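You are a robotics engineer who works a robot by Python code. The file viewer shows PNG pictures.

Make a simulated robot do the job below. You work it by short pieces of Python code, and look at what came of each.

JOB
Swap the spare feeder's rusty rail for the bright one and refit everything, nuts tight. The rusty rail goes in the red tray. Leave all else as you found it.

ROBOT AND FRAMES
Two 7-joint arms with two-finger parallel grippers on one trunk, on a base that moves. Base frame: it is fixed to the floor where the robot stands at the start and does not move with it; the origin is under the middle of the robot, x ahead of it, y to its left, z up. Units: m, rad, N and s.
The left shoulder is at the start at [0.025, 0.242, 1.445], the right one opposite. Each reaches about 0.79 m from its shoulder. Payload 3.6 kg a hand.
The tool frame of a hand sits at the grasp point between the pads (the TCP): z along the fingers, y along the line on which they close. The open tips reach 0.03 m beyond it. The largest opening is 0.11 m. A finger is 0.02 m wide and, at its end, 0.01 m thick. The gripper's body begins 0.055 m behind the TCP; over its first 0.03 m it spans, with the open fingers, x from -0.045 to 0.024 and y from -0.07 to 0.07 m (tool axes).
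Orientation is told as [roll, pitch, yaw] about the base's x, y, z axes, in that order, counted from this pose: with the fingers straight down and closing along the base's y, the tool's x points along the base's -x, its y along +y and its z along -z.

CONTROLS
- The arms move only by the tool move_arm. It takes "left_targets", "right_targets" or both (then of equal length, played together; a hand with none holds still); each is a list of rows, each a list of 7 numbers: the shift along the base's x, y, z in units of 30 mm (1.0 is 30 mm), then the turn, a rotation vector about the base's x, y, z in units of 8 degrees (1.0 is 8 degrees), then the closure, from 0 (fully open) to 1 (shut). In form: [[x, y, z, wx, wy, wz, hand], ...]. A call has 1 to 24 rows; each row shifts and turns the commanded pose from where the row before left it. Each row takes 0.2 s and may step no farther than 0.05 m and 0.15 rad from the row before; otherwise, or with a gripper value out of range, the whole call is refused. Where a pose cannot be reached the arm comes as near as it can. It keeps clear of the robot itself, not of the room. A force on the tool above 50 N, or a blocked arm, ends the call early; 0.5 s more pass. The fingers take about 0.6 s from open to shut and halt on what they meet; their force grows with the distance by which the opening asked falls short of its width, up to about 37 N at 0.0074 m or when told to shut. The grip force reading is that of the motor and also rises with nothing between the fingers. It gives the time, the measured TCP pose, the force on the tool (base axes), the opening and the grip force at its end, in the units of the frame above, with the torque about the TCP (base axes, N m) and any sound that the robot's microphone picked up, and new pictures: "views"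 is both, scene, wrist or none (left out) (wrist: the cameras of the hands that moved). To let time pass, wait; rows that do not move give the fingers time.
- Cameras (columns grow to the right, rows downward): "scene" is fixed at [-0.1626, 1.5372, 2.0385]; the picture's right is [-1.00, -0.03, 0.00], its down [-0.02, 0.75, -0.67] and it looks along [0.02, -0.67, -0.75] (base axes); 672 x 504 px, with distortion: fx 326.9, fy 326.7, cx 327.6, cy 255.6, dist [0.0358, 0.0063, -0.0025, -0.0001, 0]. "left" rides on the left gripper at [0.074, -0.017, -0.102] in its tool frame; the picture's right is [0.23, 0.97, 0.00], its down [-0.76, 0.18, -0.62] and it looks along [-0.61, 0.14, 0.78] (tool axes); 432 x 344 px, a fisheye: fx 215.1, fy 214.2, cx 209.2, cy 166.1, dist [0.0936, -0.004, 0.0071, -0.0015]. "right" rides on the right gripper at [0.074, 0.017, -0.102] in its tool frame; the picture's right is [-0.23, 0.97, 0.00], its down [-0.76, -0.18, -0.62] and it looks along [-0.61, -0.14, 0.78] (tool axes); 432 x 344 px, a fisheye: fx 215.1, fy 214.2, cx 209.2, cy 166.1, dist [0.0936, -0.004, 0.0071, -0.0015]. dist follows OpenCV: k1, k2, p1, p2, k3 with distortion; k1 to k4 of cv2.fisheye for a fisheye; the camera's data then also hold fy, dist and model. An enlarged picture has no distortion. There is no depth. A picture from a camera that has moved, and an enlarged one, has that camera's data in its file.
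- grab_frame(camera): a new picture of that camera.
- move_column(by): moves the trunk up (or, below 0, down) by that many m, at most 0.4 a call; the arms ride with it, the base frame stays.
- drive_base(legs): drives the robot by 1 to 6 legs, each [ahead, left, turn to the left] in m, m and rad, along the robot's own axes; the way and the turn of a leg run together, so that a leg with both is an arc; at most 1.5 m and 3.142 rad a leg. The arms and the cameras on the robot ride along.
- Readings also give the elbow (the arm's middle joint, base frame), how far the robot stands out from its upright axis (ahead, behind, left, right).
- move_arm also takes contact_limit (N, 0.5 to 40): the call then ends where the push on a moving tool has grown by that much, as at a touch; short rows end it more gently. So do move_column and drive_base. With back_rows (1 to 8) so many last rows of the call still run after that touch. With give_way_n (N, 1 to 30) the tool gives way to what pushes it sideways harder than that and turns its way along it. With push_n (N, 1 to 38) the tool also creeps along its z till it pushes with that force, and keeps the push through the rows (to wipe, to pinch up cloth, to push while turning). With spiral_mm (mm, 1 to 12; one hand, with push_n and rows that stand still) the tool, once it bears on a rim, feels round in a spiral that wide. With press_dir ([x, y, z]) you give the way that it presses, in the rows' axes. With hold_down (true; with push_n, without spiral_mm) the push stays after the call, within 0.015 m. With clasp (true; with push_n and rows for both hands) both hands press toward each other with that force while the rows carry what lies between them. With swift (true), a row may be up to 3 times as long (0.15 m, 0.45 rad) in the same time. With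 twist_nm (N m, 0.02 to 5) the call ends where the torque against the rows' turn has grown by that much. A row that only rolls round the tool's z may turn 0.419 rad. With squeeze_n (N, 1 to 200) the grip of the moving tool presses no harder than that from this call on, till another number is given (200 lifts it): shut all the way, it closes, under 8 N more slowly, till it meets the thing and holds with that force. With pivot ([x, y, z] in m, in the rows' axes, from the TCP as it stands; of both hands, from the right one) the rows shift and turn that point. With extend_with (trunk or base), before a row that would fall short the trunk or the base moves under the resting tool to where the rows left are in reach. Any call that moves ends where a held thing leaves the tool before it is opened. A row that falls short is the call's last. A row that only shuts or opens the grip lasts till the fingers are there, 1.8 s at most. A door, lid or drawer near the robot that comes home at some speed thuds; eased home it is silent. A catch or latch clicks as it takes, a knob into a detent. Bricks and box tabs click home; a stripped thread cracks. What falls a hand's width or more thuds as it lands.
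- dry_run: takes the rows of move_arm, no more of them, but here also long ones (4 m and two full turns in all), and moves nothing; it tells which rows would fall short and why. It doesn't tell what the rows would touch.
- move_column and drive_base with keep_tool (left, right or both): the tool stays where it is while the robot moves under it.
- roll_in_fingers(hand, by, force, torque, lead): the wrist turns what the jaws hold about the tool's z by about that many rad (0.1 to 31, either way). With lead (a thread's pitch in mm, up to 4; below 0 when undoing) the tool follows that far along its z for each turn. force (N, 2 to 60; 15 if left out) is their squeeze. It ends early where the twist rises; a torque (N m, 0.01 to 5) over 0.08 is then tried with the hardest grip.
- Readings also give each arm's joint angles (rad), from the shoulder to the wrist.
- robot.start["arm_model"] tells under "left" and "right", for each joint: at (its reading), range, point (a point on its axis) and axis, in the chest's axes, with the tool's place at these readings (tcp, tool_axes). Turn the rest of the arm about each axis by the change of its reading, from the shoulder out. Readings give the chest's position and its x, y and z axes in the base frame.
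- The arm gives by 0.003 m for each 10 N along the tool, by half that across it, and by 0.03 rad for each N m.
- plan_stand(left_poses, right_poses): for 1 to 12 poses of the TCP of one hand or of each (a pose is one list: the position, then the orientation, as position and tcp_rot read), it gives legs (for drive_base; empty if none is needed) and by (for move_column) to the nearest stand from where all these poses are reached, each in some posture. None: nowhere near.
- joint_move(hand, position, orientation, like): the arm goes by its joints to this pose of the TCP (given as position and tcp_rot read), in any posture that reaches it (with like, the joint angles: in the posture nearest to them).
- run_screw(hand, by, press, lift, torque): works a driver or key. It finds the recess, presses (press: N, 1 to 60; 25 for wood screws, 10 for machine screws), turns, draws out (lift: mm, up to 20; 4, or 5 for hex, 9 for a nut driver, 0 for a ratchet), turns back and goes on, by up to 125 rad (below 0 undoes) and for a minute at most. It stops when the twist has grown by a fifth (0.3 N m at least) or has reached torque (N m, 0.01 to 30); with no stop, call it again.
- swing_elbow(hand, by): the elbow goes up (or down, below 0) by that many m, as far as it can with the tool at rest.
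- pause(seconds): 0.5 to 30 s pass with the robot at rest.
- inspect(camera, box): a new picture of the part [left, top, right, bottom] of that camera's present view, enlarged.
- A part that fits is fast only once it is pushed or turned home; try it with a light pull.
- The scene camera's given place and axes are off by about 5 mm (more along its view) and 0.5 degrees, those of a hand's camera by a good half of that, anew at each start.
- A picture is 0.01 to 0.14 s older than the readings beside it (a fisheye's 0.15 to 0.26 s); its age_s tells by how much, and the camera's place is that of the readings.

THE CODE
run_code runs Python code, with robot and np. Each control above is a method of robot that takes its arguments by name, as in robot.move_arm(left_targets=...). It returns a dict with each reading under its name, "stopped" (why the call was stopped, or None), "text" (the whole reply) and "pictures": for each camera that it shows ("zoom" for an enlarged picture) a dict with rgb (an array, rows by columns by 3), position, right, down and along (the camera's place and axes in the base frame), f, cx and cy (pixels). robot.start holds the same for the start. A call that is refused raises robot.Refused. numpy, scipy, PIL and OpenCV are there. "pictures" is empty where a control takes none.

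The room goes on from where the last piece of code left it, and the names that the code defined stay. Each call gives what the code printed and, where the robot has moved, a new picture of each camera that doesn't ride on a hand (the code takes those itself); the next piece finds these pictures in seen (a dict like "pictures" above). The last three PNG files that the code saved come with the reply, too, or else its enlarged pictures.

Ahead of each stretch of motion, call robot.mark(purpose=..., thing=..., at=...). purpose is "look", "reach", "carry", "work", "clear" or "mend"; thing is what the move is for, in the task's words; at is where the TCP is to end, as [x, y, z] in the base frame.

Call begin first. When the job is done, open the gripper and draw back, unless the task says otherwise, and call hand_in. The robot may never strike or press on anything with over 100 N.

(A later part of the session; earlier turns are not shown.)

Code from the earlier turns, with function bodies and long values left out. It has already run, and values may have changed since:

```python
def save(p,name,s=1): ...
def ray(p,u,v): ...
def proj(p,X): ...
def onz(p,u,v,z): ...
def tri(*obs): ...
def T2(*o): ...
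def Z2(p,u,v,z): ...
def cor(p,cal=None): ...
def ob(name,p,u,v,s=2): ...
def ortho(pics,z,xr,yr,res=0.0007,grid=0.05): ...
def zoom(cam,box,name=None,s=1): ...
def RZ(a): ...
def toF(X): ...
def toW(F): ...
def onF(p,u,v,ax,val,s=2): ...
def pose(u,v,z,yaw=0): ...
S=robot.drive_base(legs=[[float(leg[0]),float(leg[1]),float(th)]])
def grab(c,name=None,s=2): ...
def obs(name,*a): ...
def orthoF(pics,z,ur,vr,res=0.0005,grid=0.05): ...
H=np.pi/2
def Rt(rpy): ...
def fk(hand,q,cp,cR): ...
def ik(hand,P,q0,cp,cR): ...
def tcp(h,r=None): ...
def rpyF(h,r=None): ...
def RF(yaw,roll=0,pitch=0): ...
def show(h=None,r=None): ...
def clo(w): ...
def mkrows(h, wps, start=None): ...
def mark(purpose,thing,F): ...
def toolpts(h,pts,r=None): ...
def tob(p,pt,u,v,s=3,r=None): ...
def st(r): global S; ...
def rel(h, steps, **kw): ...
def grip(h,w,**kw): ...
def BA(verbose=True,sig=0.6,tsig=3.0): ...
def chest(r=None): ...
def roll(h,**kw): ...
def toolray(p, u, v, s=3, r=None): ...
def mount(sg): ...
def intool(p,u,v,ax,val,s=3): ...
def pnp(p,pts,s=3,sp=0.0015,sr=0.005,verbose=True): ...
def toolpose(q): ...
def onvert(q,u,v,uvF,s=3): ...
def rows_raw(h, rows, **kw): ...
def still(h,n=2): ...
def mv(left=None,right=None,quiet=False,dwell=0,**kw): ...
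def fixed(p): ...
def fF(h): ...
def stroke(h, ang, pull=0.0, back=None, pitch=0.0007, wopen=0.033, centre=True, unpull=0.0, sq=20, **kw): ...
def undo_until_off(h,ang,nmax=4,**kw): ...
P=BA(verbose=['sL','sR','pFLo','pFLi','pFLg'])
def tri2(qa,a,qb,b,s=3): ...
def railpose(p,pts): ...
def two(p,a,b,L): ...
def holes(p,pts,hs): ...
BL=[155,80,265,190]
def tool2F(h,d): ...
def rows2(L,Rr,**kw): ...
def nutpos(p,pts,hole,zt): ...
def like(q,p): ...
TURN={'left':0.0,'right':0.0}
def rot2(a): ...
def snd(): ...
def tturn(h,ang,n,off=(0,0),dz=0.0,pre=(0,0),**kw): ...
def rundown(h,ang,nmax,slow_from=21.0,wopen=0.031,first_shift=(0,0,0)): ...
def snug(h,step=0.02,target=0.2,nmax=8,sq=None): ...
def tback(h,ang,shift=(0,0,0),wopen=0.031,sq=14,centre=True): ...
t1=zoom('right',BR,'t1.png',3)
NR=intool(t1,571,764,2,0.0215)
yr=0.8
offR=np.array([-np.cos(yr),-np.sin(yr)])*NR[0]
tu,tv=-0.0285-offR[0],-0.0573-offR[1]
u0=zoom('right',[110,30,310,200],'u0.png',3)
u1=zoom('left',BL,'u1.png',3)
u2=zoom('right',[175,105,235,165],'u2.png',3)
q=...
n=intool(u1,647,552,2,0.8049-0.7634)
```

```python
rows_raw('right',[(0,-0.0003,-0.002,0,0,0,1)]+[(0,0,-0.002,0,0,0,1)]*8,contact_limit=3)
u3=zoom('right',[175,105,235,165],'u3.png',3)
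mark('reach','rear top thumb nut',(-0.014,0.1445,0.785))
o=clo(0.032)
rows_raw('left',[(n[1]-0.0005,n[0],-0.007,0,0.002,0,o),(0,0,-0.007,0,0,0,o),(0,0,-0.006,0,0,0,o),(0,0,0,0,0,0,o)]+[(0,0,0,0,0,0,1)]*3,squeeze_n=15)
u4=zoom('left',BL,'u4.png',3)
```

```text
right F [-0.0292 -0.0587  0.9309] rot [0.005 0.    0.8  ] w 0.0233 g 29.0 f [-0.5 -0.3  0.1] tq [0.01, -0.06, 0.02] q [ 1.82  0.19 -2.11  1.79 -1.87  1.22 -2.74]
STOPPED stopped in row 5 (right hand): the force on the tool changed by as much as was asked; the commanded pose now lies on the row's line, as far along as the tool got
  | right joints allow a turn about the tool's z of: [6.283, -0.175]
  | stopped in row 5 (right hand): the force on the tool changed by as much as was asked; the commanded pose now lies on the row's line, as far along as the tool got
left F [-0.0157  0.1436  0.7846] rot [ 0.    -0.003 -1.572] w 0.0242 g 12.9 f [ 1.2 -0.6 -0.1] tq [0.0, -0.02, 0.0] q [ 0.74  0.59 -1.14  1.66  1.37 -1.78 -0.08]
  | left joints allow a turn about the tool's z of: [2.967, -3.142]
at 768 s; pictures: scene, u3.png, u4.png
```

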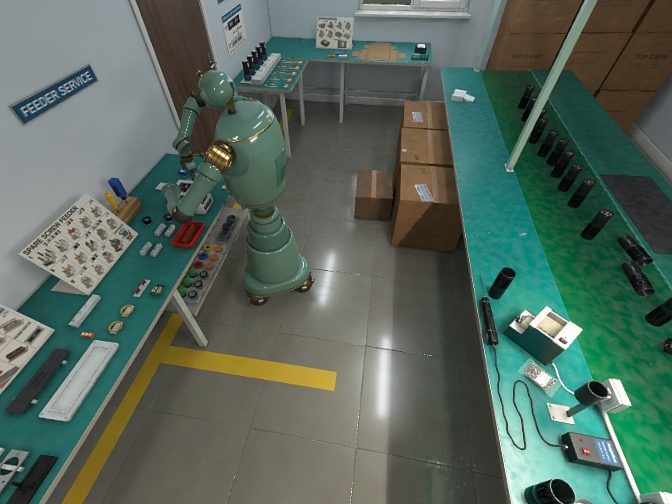

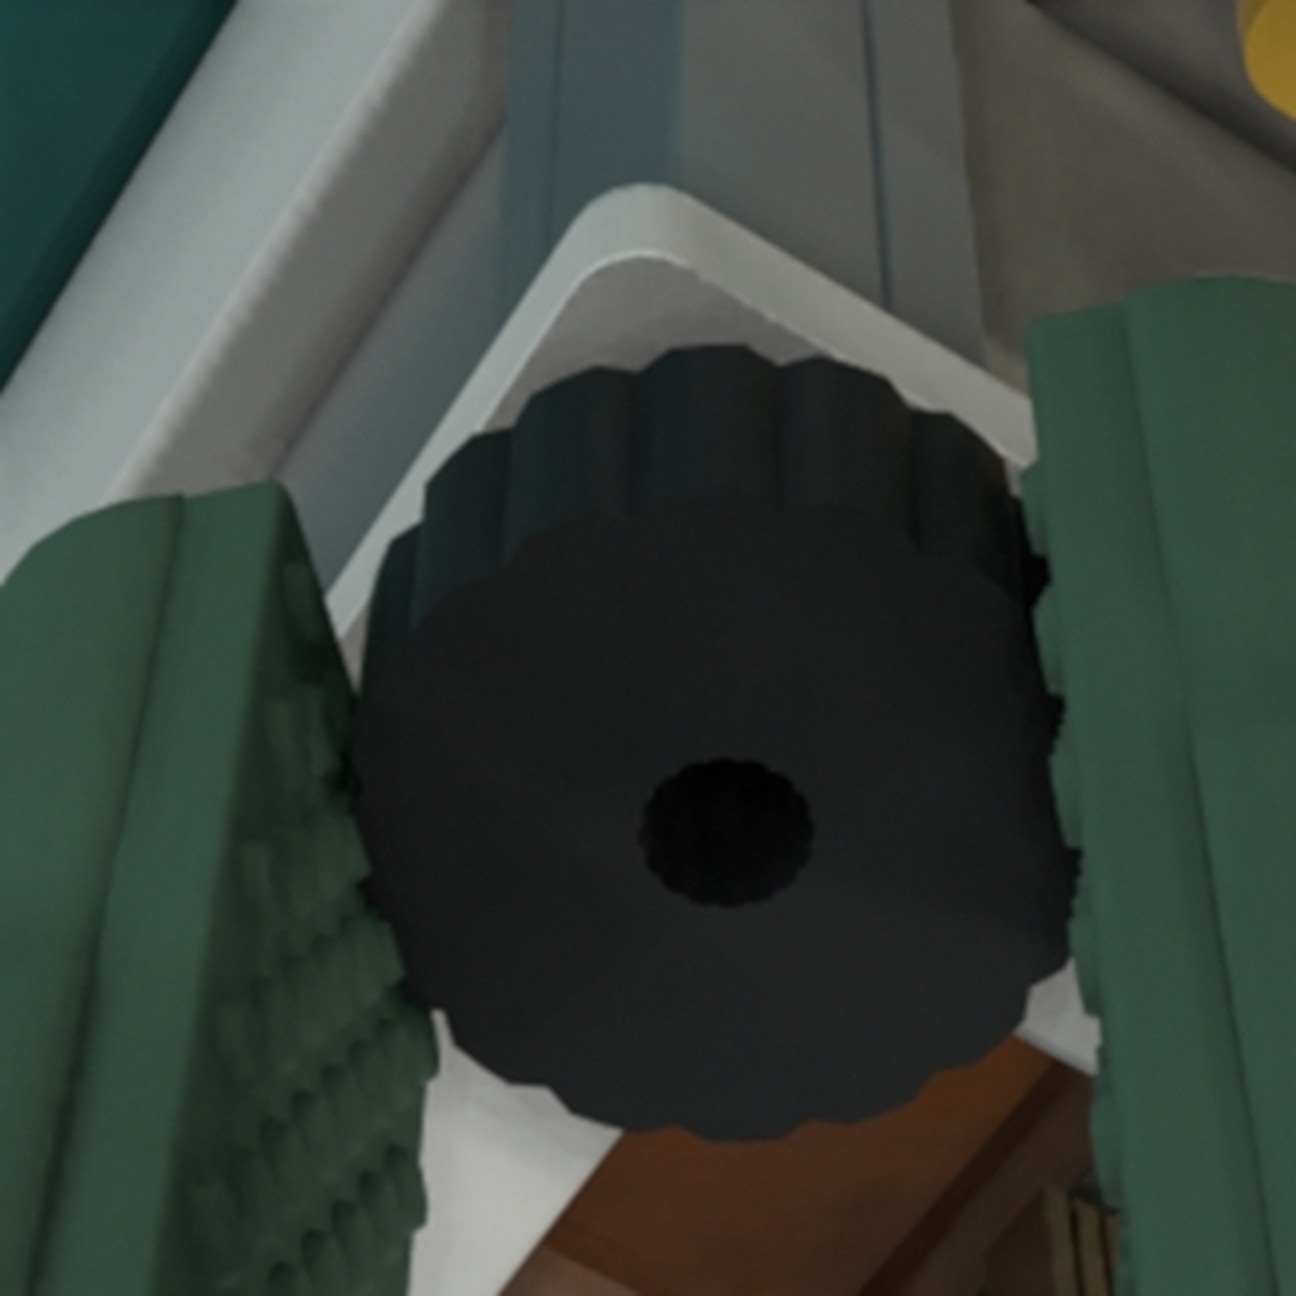

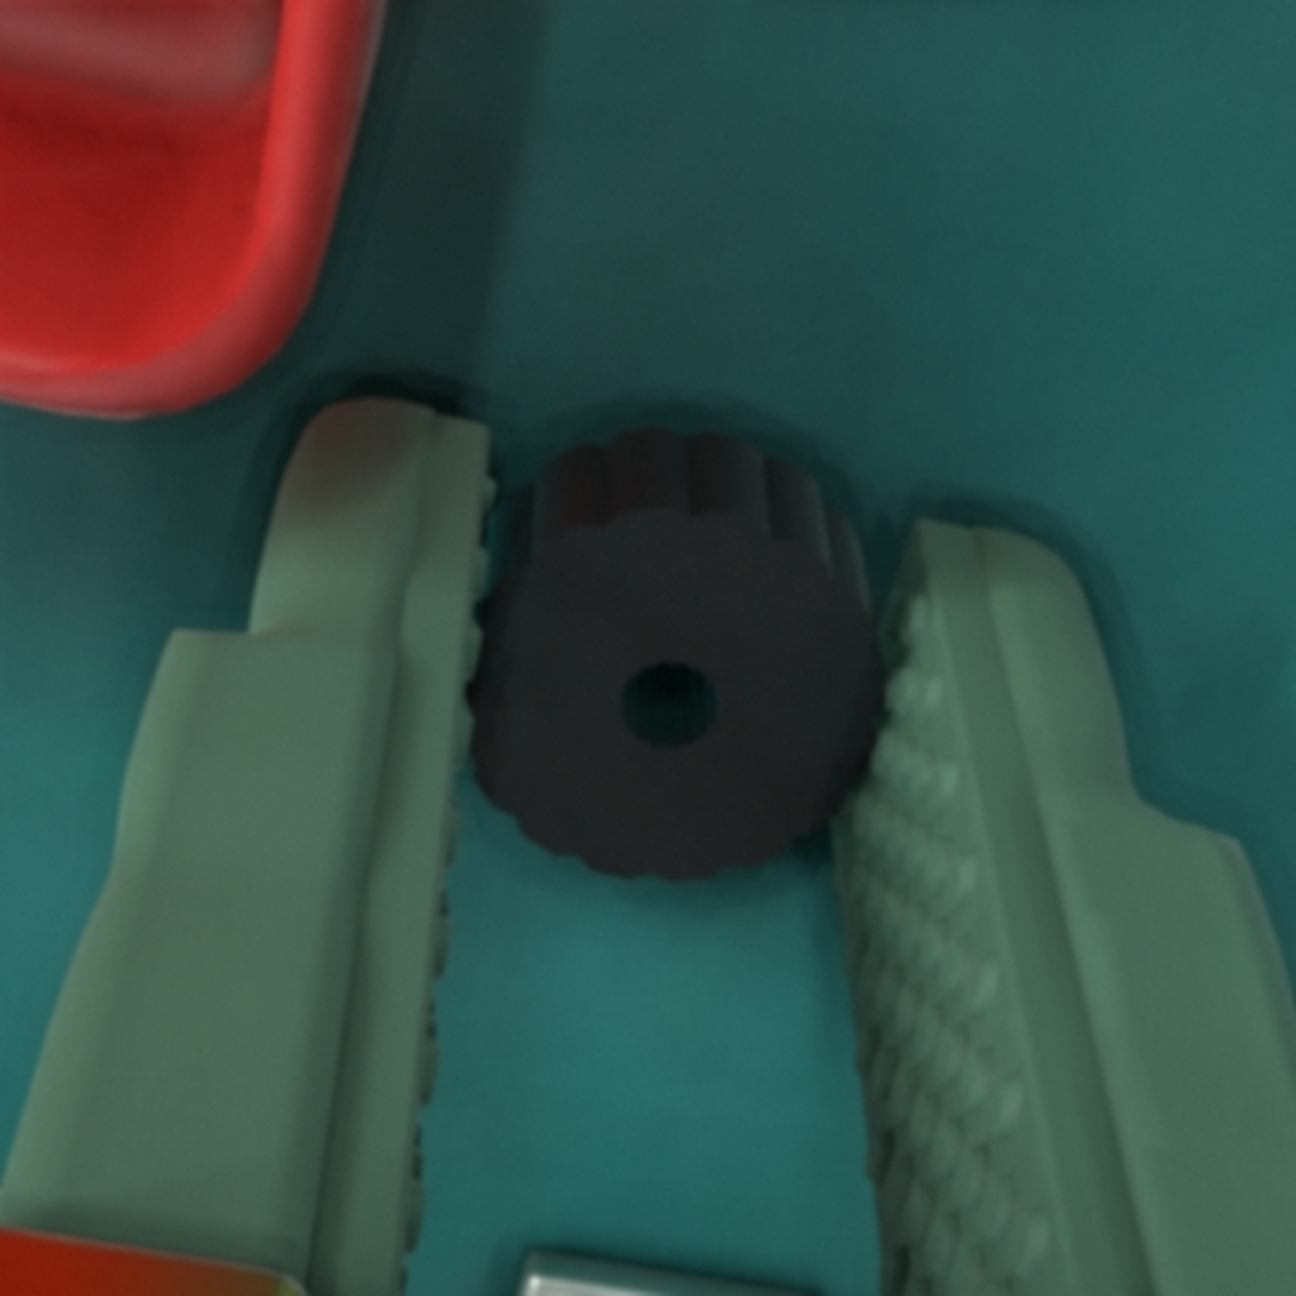

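```python
u5=zoom('right',[110,30,310,200],'u5.png',3)
q2_=like(q,u2)
print('frame corner',np.round(onF(q2_,650,152,2,0.8855,3),4),'hole edge',np.round(onF(q2_,655,352,2,0.8855,3),4),np.round(onF(q2_,637,370,2,0.8855,3),4))
print('stud proj',proj(cor(q2_),np.array([toW((-0.0285,-0.0573,0.8855))]))*3+1)
```

```text
frame corner [-0.0357 -0.0649  0.8855] hole edge [-0.029  -0.0605  0.8855] [-0.028  -0.0607  0.8855]
stud proj [[719.3328 404.2217]]
at 768 s; pictures: u5.png
```

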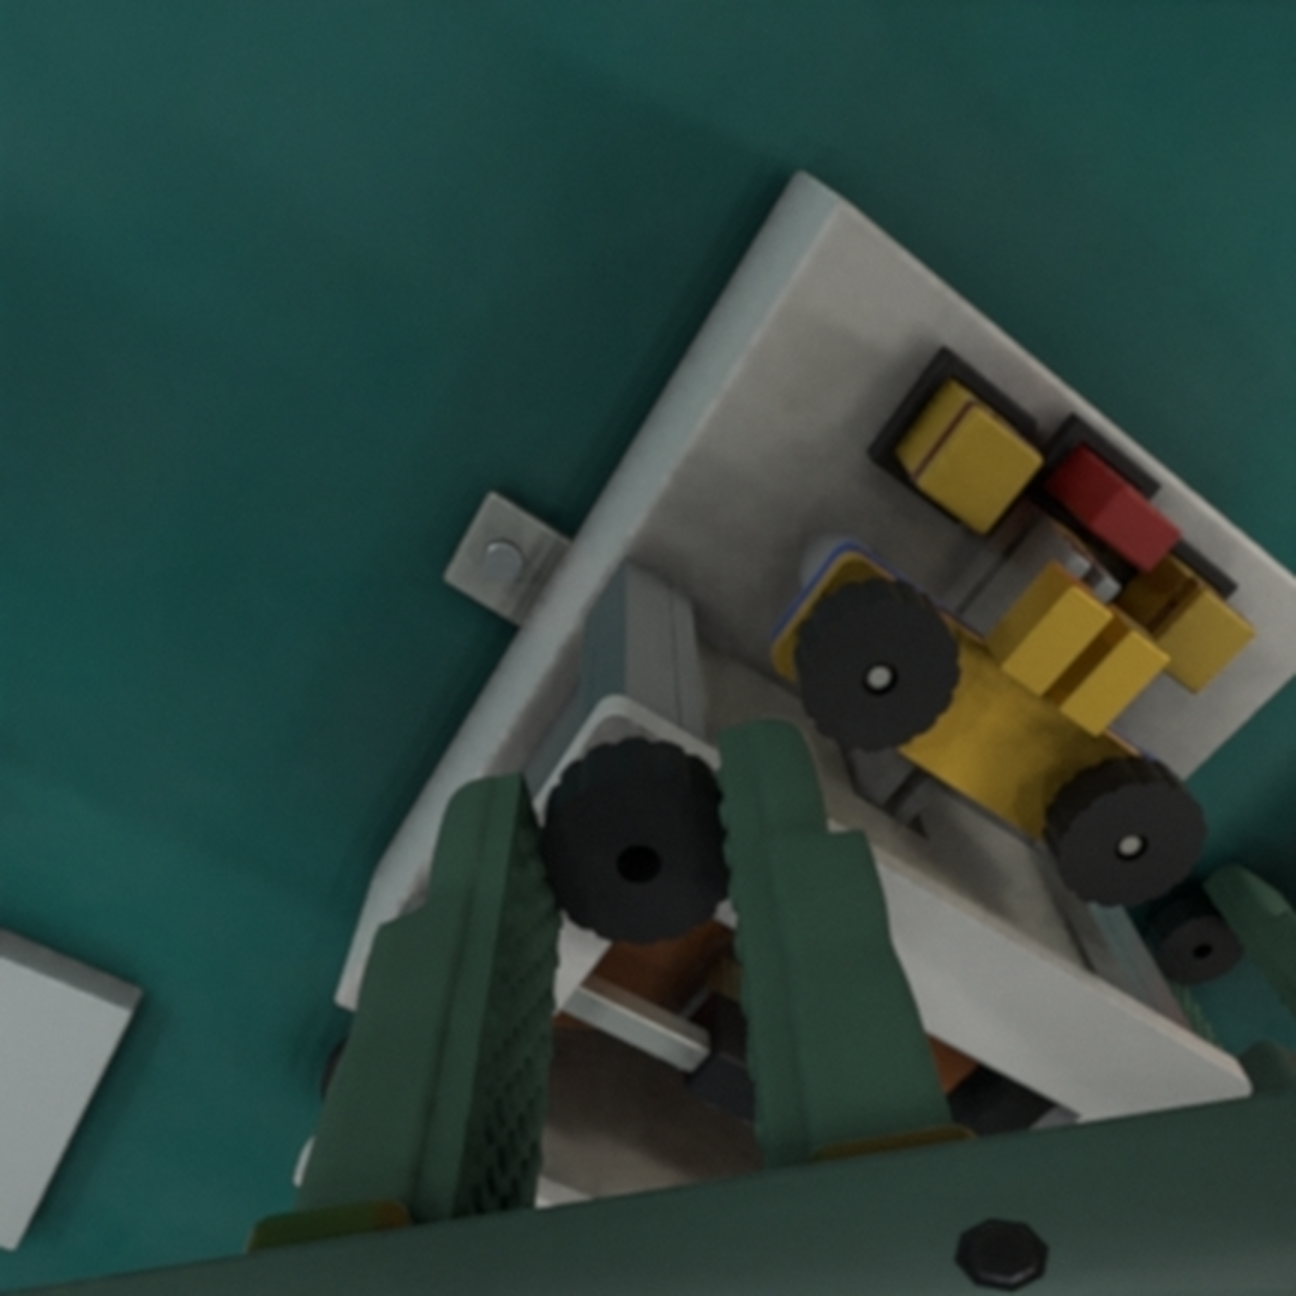

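```python
q,c=nutpos(u5,[('bb',801,171),('bt',843,199),('sR',879,677),('sL',1130,846),('tabR',504,562),('tabRc',492,491),('pfR',691,598)],(639,863),0.0215)
for z in (0.020,0.0215,0.023): print(z,np.round(onF(q,639,863,2,toolpose(q)[0][2]-z,3),4))
q3_=like(q,u3); print('frame corner',np.round(onF(q3_,645,253,2,0.8855,3),4))
```

```text
pnp res [0.4 0.6 0.2 0.2 0.4 0.3 0.2] d [ 1.3 -0.9 -2.1 -0.5  0.6 -0.5]
tool [-0.0296 -0.0587  0.9299] [0.0025 0.0017 0.804 ]
nut top [-0.0291 -0.0575  0.9084]
0.02 [-0.0299 -0.058   0.9099]
0.0215 [-0.0291 -0.0575  0.9084]
0.023 [-0.0283 -0.0569  0.9069]
frame corner [-0.0356 -0.065   0.8855]
at 768 s; pictures: none, as the robot has not moved
```

```python
mark('carry','front top thumb nut',(-0.0275,-0.0565,0.923))
rows_raw('right',[(0.001,0.0005,0,0,0,0,1)]+[(0,0,-0.0012,0,0,0,1)]*2+[(0,0,-0.0018,0,0,0,1)]*5,contact_limit=4)
u6=zoom('right',[175,105,235,165],'u6.png',3)
```

```text
right F [-0.0277 -0.0603  0.9239] rot [0.005 0.002 0.8  ] w 0.0233 g 29.4 f [-1.3 -1.   1.5] tq [-0.03, 0.02, -0.05] q [ 1.81  0.19 -2.12  1.78 -1.87  1.21 -2.74]
STOPPED stopped in row 7 (right hand): the force on the tool changed by as much as was asked; the commanded pose now lies on the row's line, as far along as the tool got
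  | right joints allow a turn about the tool's z of: [6.283, -0.175]
  | stopped in row 7 (right hand): the force on the tool changed by as much as was asked; the commanded pose now lies on the row's line, as far along as the tool got
at 770 s; pictures: scene, u6.png
```

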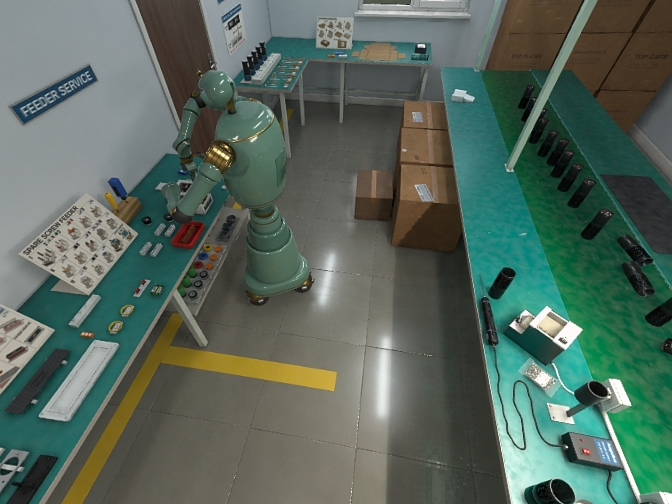

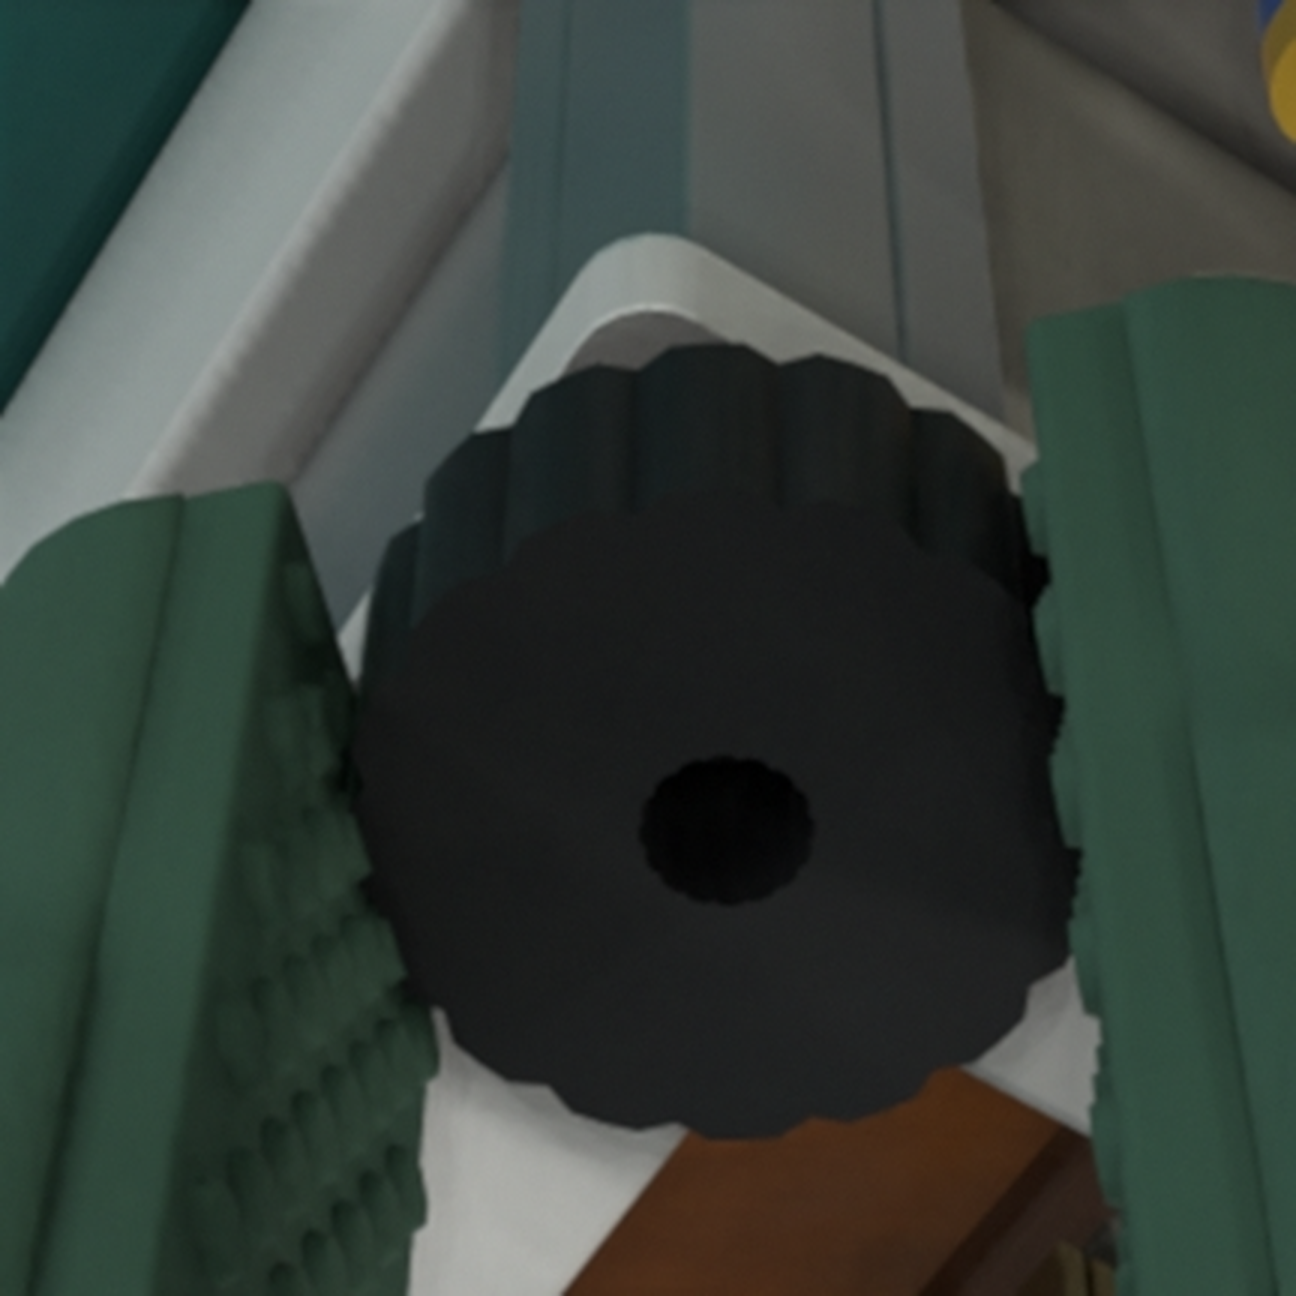

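```python
NL=intool(u4,669,705,2,0.0215); print(NL)
mark('carry','rear top thumb nut',(0.067,0.0574,0.923))
mv(left=[(None,None,0.83,None,None,0.025),(0.05,0.22,0.95,0.8,None,0.03)])
mark('work','front top thumb nut',(-0.0285,-0.0573,0.923))
TURN['right']=0
x=intool(u6,727,830,2,0.021); y=rpyF('right')[2]; off=np.array([-np.cos(y),-np.sin(y)])*x[0]; print(x,off)
tturn('right',-5.0,13,off=off,dz=-0.0008,pre=(-0.0002,-0.0001),twist_nm=0.15,squeeze_n=15)
u7=zoom('right',[175,105,235,165],'u7.png',3)
```

```text
[-0.0005  0.0004  0.0215]
left F [0.0493 0.2215 0.9502] rot [-0.002  0.002  0.802] w 0.0242 g 12.9 f [ 1.1  0.4 -0.4] tq [0.01, 0.01, 0.0] q [ 1.14  0.8  -1.14  1.73  1.9  -2.03  2.32]
  | left joints allow a turn about the tool's z of: [5.585, -0.698]
[-0.0011  0.0005  0.021 ] [0.0008 0.0008]
turned 5.00 total 5.00 F [-0.0271 -0.0581  0.9229] yaw 2.08 f [ 0.4 -0.3 -2.5] tq [0.02, -0.04, 0.0] w 0.0236  []
at 777 s; pictures: scene, u7.png
```

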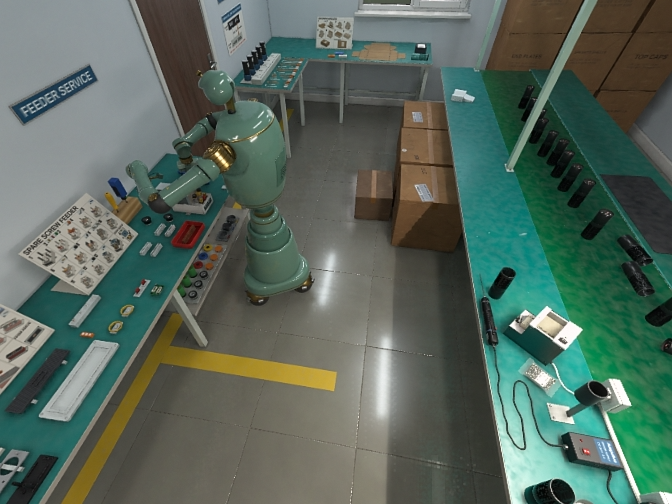

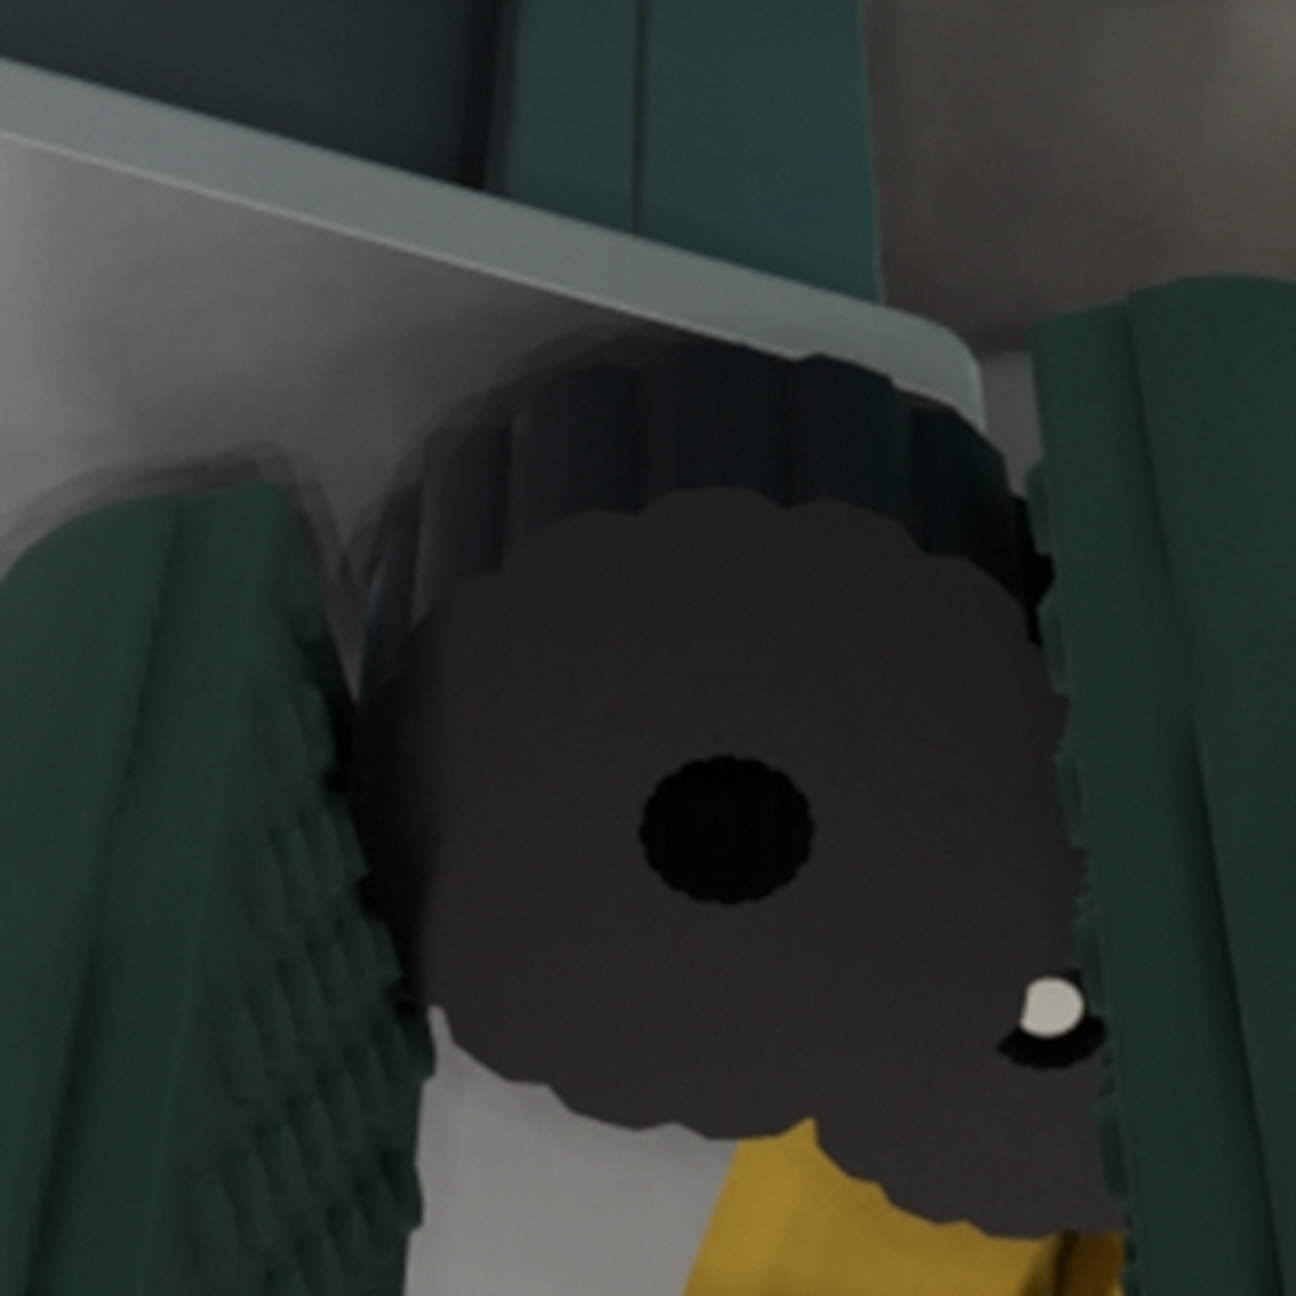

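```python
def rundown5(h,first_shift,nmax=6):
    for i in range(nmax):
        tback(h,5.0,shift=first_shift if i==0 else (0,0,0),wopen=0.033)
        if S['stopped']: break
        n=13 if TURN[h]+5<22 else 20
        tturn(h,-5.0,n,dz=-0.0005,twist_nm=0.11)
        if S['stopped'] or abs(S[h+'_wrist_torque'][2])>0.1: break
sh=rot2(-5.0)@off
rundown5('right',(sh[0],sh[1],-0.0005))
u8=zoom('right',[175,105,235,165],'u8.png',3)
```

```text
regrip [-0.0275 -0.0581  0.9221] yaw 0.80 f [ 1.4  1.  -0.7] tq [-0.02, 0.0, 0.0]
turned 5.01 total 10.01 F [-0.0274 -0.0579  0.9218] yaw 2.08 f [-1.5 -1.7  0.2] tq [-0.02, 0.0, 0.03] w 0.0245  []
  regrip [-0.0261 -0.0575  0.9233] yaw 0.80 f [ 1.2 -0.  -0.1] tq [0.06, 0.03, 0.02]
turned 5.01 total 15.01 F [-0.0275 -0.0562  0.9215] yaw 2.08 f [1.4 4.  0.1] tq [0.08, 0.03, 0.02] w 0.0238  []
  regrip [-0.028  -0.0574  0.9223] yaw 0.80 f [ 4.3 -3.5  1.4] tq [-0.03, 0.01, 0.02]
turned 5.01 total 20.02 F [-0.0281 -0.0576  0.9222] yaw 2.08 f [-2.5  0.8  0.7] tq [-0.01, 0.07, -0.05] w 0.0242  []
  regrip [-0.0264 -0.0579  0.9218] yaw 0.80 f [ 1.9 -2.4 -0.2] tq [-0.04, -0.04, -0.02]
turned 5.00 total 25.02 F [-0.0263 -0.0579  0.9215] yaw 2.08 f [ 1.8 -0.3 -2.6] tq [0.02, 0.01, -0.02] w 0.0237  []
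  regrip [-0.0272 -0.0586  0.9241] yaw 0.80 f [ 1.8 -0.3  2. ] tq [-0.05, -0.06, -0.01]
turned 0.84 total 25.86 F [-0.0285 -0.0586  0.9244] yaw -0.04 f [-2.8 -0.6  1. ] tq [-0.02, 0.03, -0.11] w 0.0239 stopped in row 5 (right hand): the torque grew by the amount asked; the commanded pose is now the measured one []
at 818 s; pictures: scene, u8.png
```

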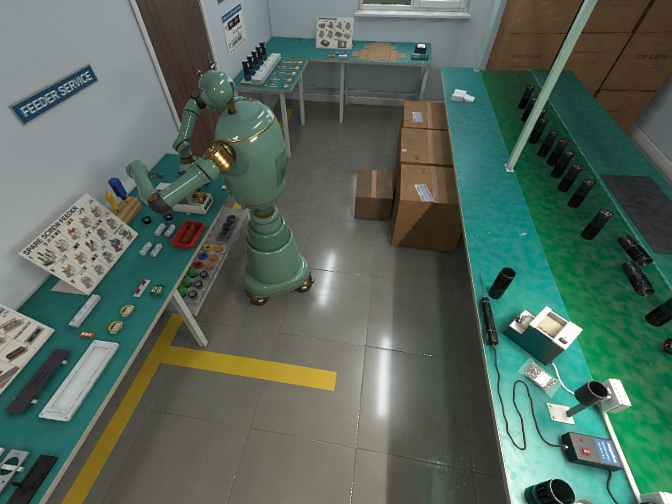

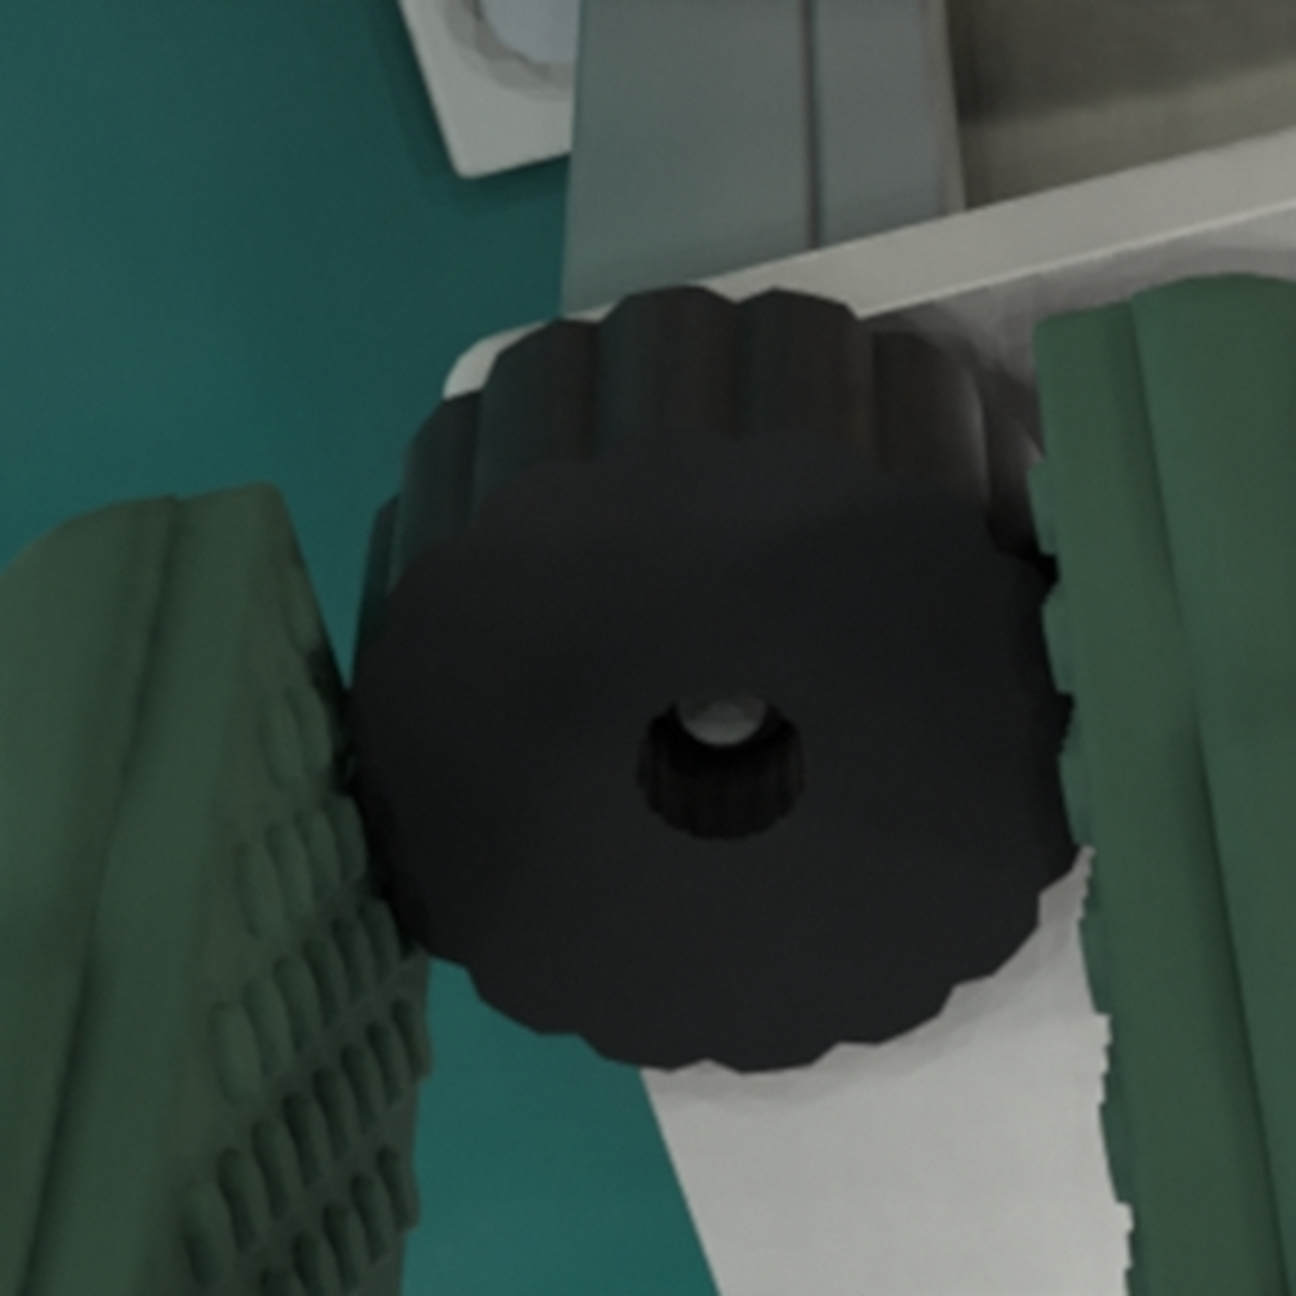

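```python
def final(h,box,nm):
    rows_raw(h,[(0,0,0,0,0,-0.012,1),(0,0,0,0,0,0,1),(0,0,0,0,0,0,1)],squeeze_n=32)
    a=zoom(h,box,nm+'a.png',3); tq=S[h+'_wrist_torque'][2]
    tturn(h,-0.6,15,twist_nm=float(np.clip(0.25-tq,0.12,0.3)))
    b=zoom(h,box,nm+'b.png',3); return a,b
_=final('right',[175,105,235,165],'v')
```

```text
right F [-0.0284 -0.0585  0.9244] rot [ 0.001  0.004 -0.044] w 0.0232 g 29.0 f [-0.8 -0.7  0. ] tq [0.06, 0.06, 0.1] q [ 1.79  0.19 -2.1   1.77 -1.89  1.24 -1.9 ]
  | right joints allow a turn about the tool's z of: [5.411, -1.047]
turned 0.19 total 26.05 F [-0.0285 -0.0584  0.9244] yaw -0.23 f [ 1.3 -1.3 -0.3] tq [0.08, -0.03, -0.07] w 0.0232 stopped in row 6 (right hand): the torque grew by the amount asked; the commanded pose is now the measured one []
at 822 s; pictures: scene, va.png, vb.png
```

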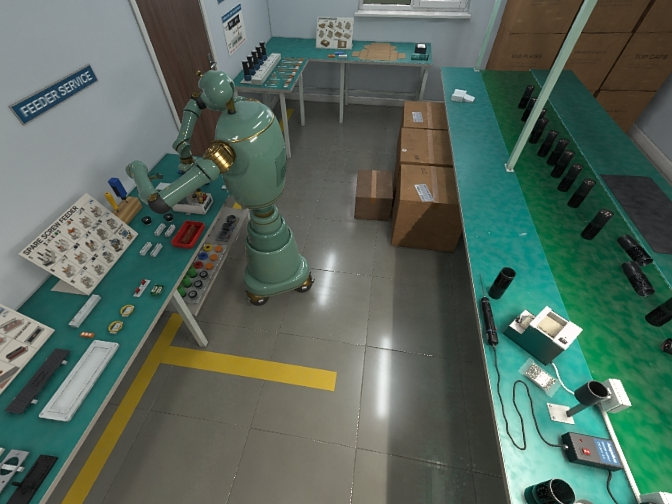

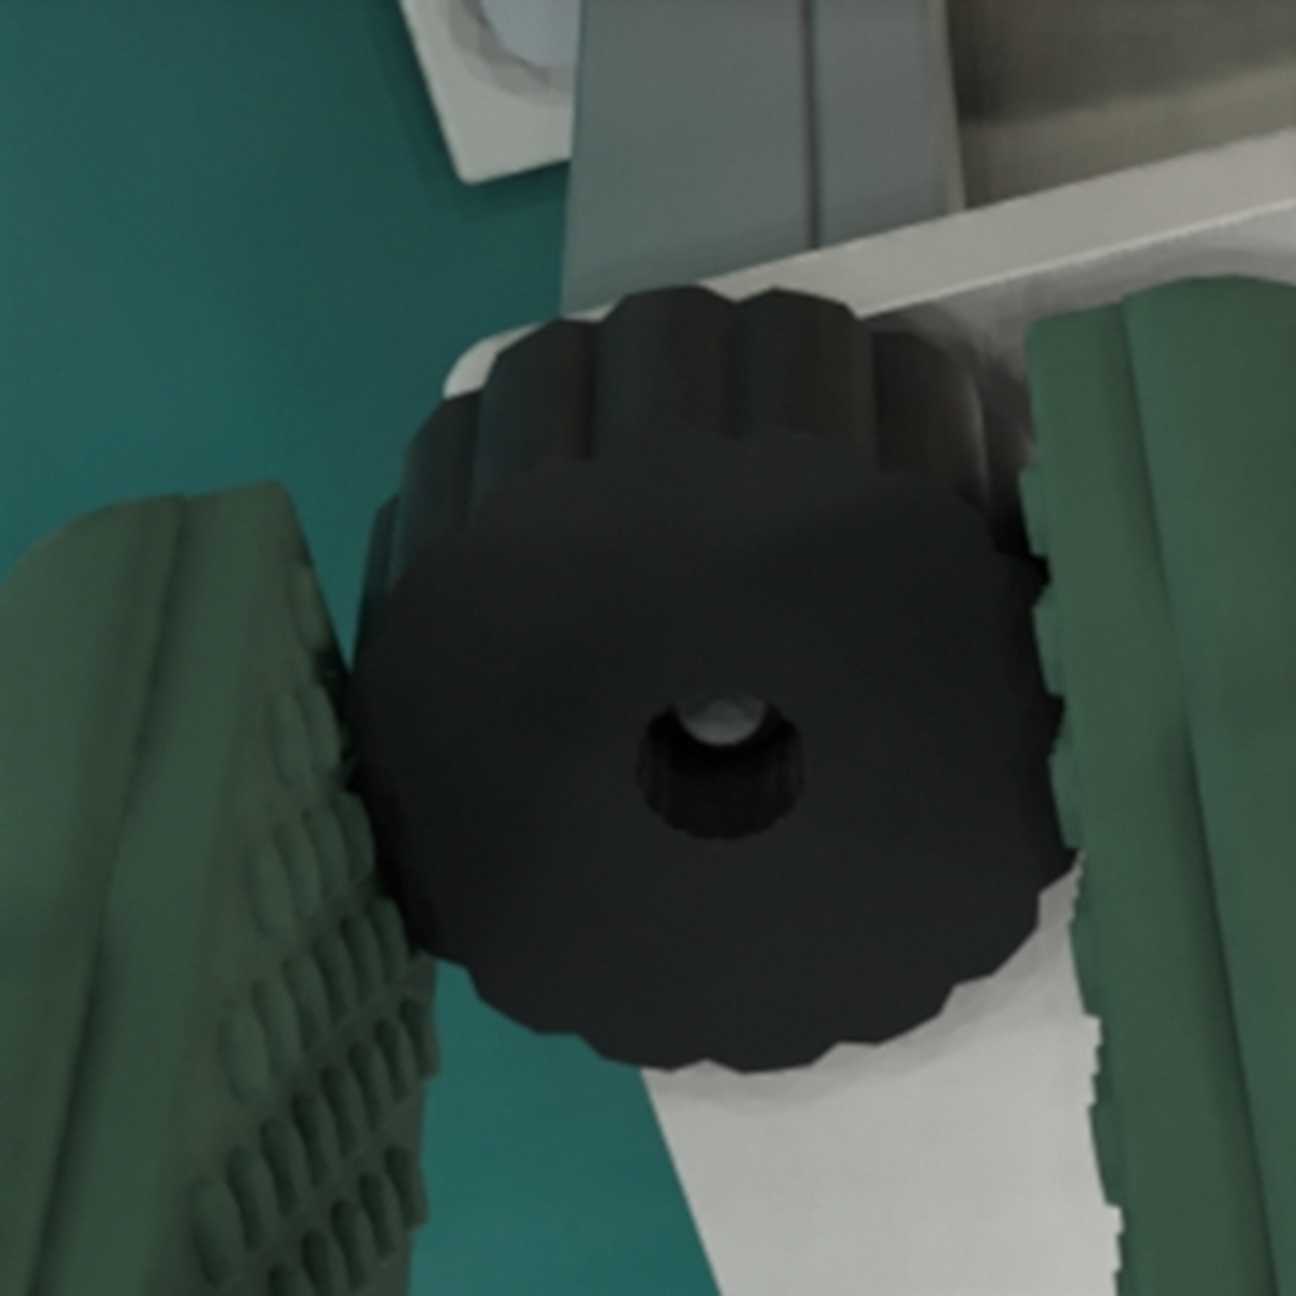

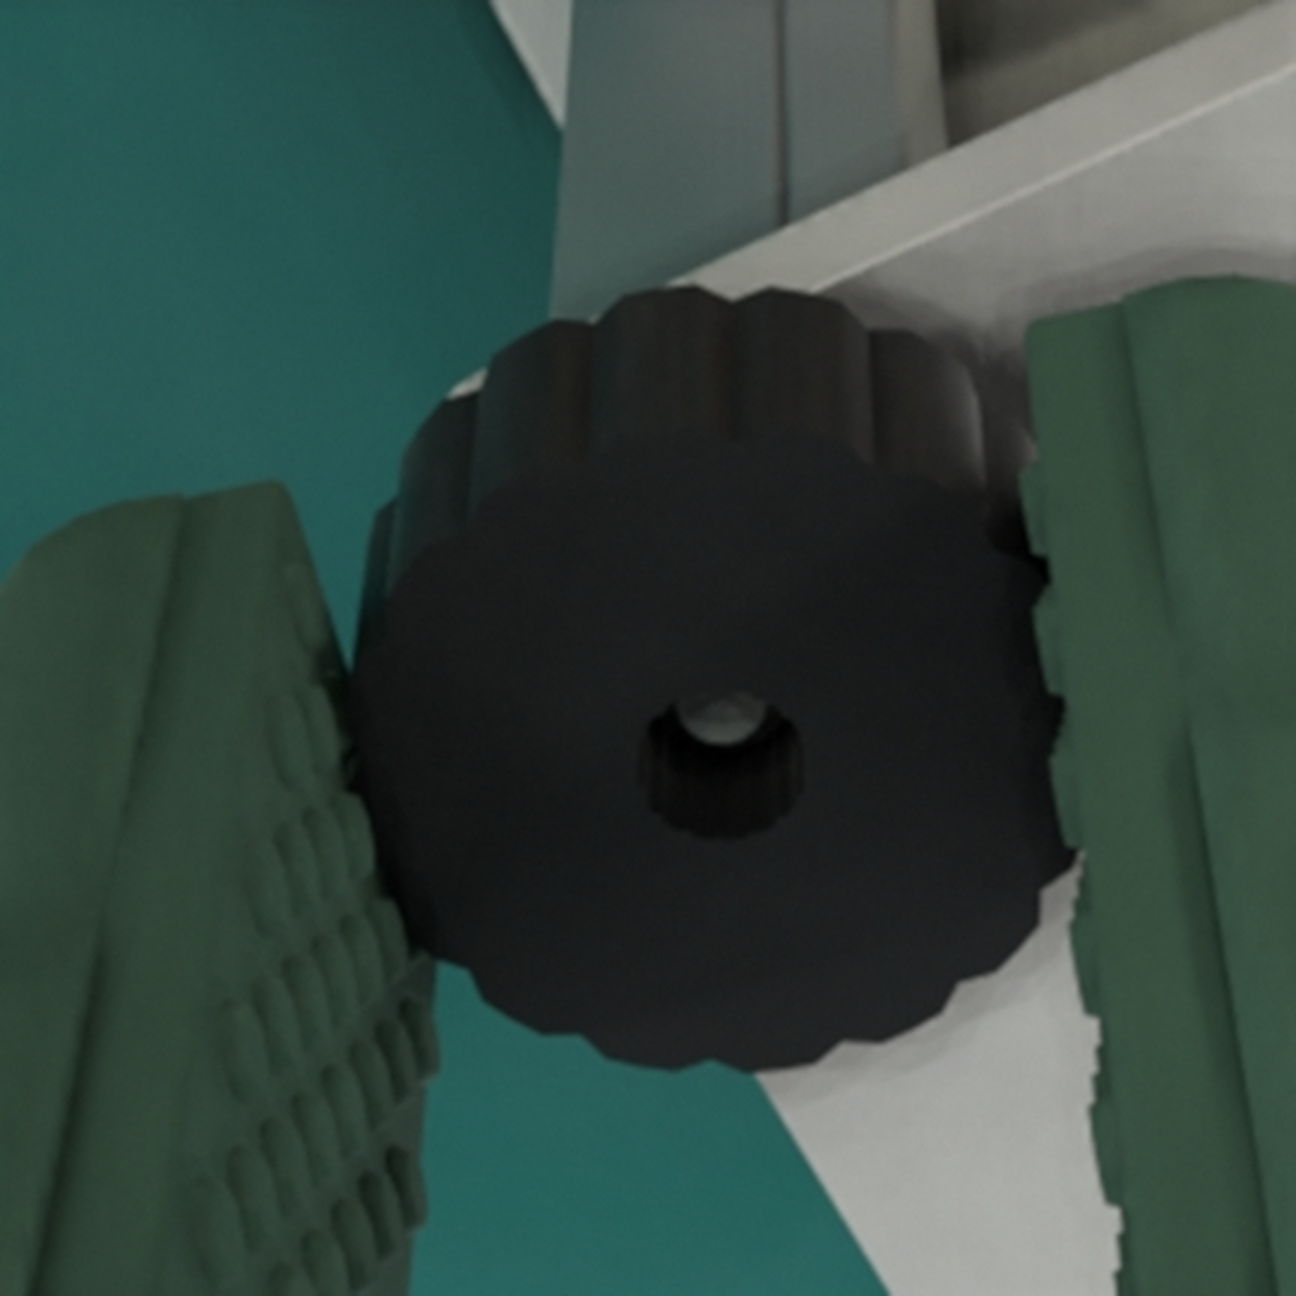

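```python
mark('clear','front top thumb nut',(-0.105,-0.45,0.82))
grip('right',0.033)
yl=0.8; offL=np.array([-np.cos(yl),-np.sin(yl)])*NL[0]
tu,tv=0.067-offL[0],0.0573-offL[1]
mark('carry','rear top thumb nut',(tu,tv,0.923))
mv(right=[(None,None,0.955,None,None,0.03),(-0.07,-0.25,0.94,0.0,0.04,0.045),(-0.105,-0.45,0.86,None,None,0.045),(-0.105,-0.45,0.82,None,None,0.02)],
   left=[(None,None,None,None,None)]*3+[(tu,tv+0.01,0.955,yl,None,0.03),(tu,tv,0.948,None,None,0.012),(tu,tv,0.937,None,None,0.006)],dwell=2)
e0=zoom('left',[110,30,310,200],'e0.png',3)
e1=zoom('left',[185,105,245,165],'e1.png',3)
e2=zoom('right',[110,30,310,200],'e2.png',3)
```

```text
right F [-0.0291 -0.0569  0.9217] rot [-0.002  0.001 -0.232] w 0.0333 g 0.1 f [-0.1 -0.7 -0.2] tq [0.01, 0.02, 0.04] q [ 1.78  0.2  -2.09  1.77 -1.92  1.25 -1.72]
  | right joints allow a turn about the tool's z of: [5.236, -1.222]
left F [0.0663 0.0574 0.9387] rot [-0.003  0.003  0.797] w 0.0242 g 12.4 f [-0.1  0.3 -0.8] tq [-0.03, -0.01, -0.01] q [ 1.23  0.36 -1.28  1.5   1.83 -2.03  2.54]
right F [-0.1013 -0.4523  0.8206] rot [-0.001 -0.003  0.003] w 0.0403 g 0.1 f [-0.2  0.5  0. ] tq [-0.03, 0.0, -0.01] q [ 1.48  1.33 -2.15  1.89 -2.2   1.01 -2.71]
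  | left joints allow a turn about the tool's z of: [5.76, -0.524]
  | right joints allow a turn about the tool's z of: [5.76, -0.349]
at 827 s; pictures: scene, e0.png, e1.png, e2.png
```

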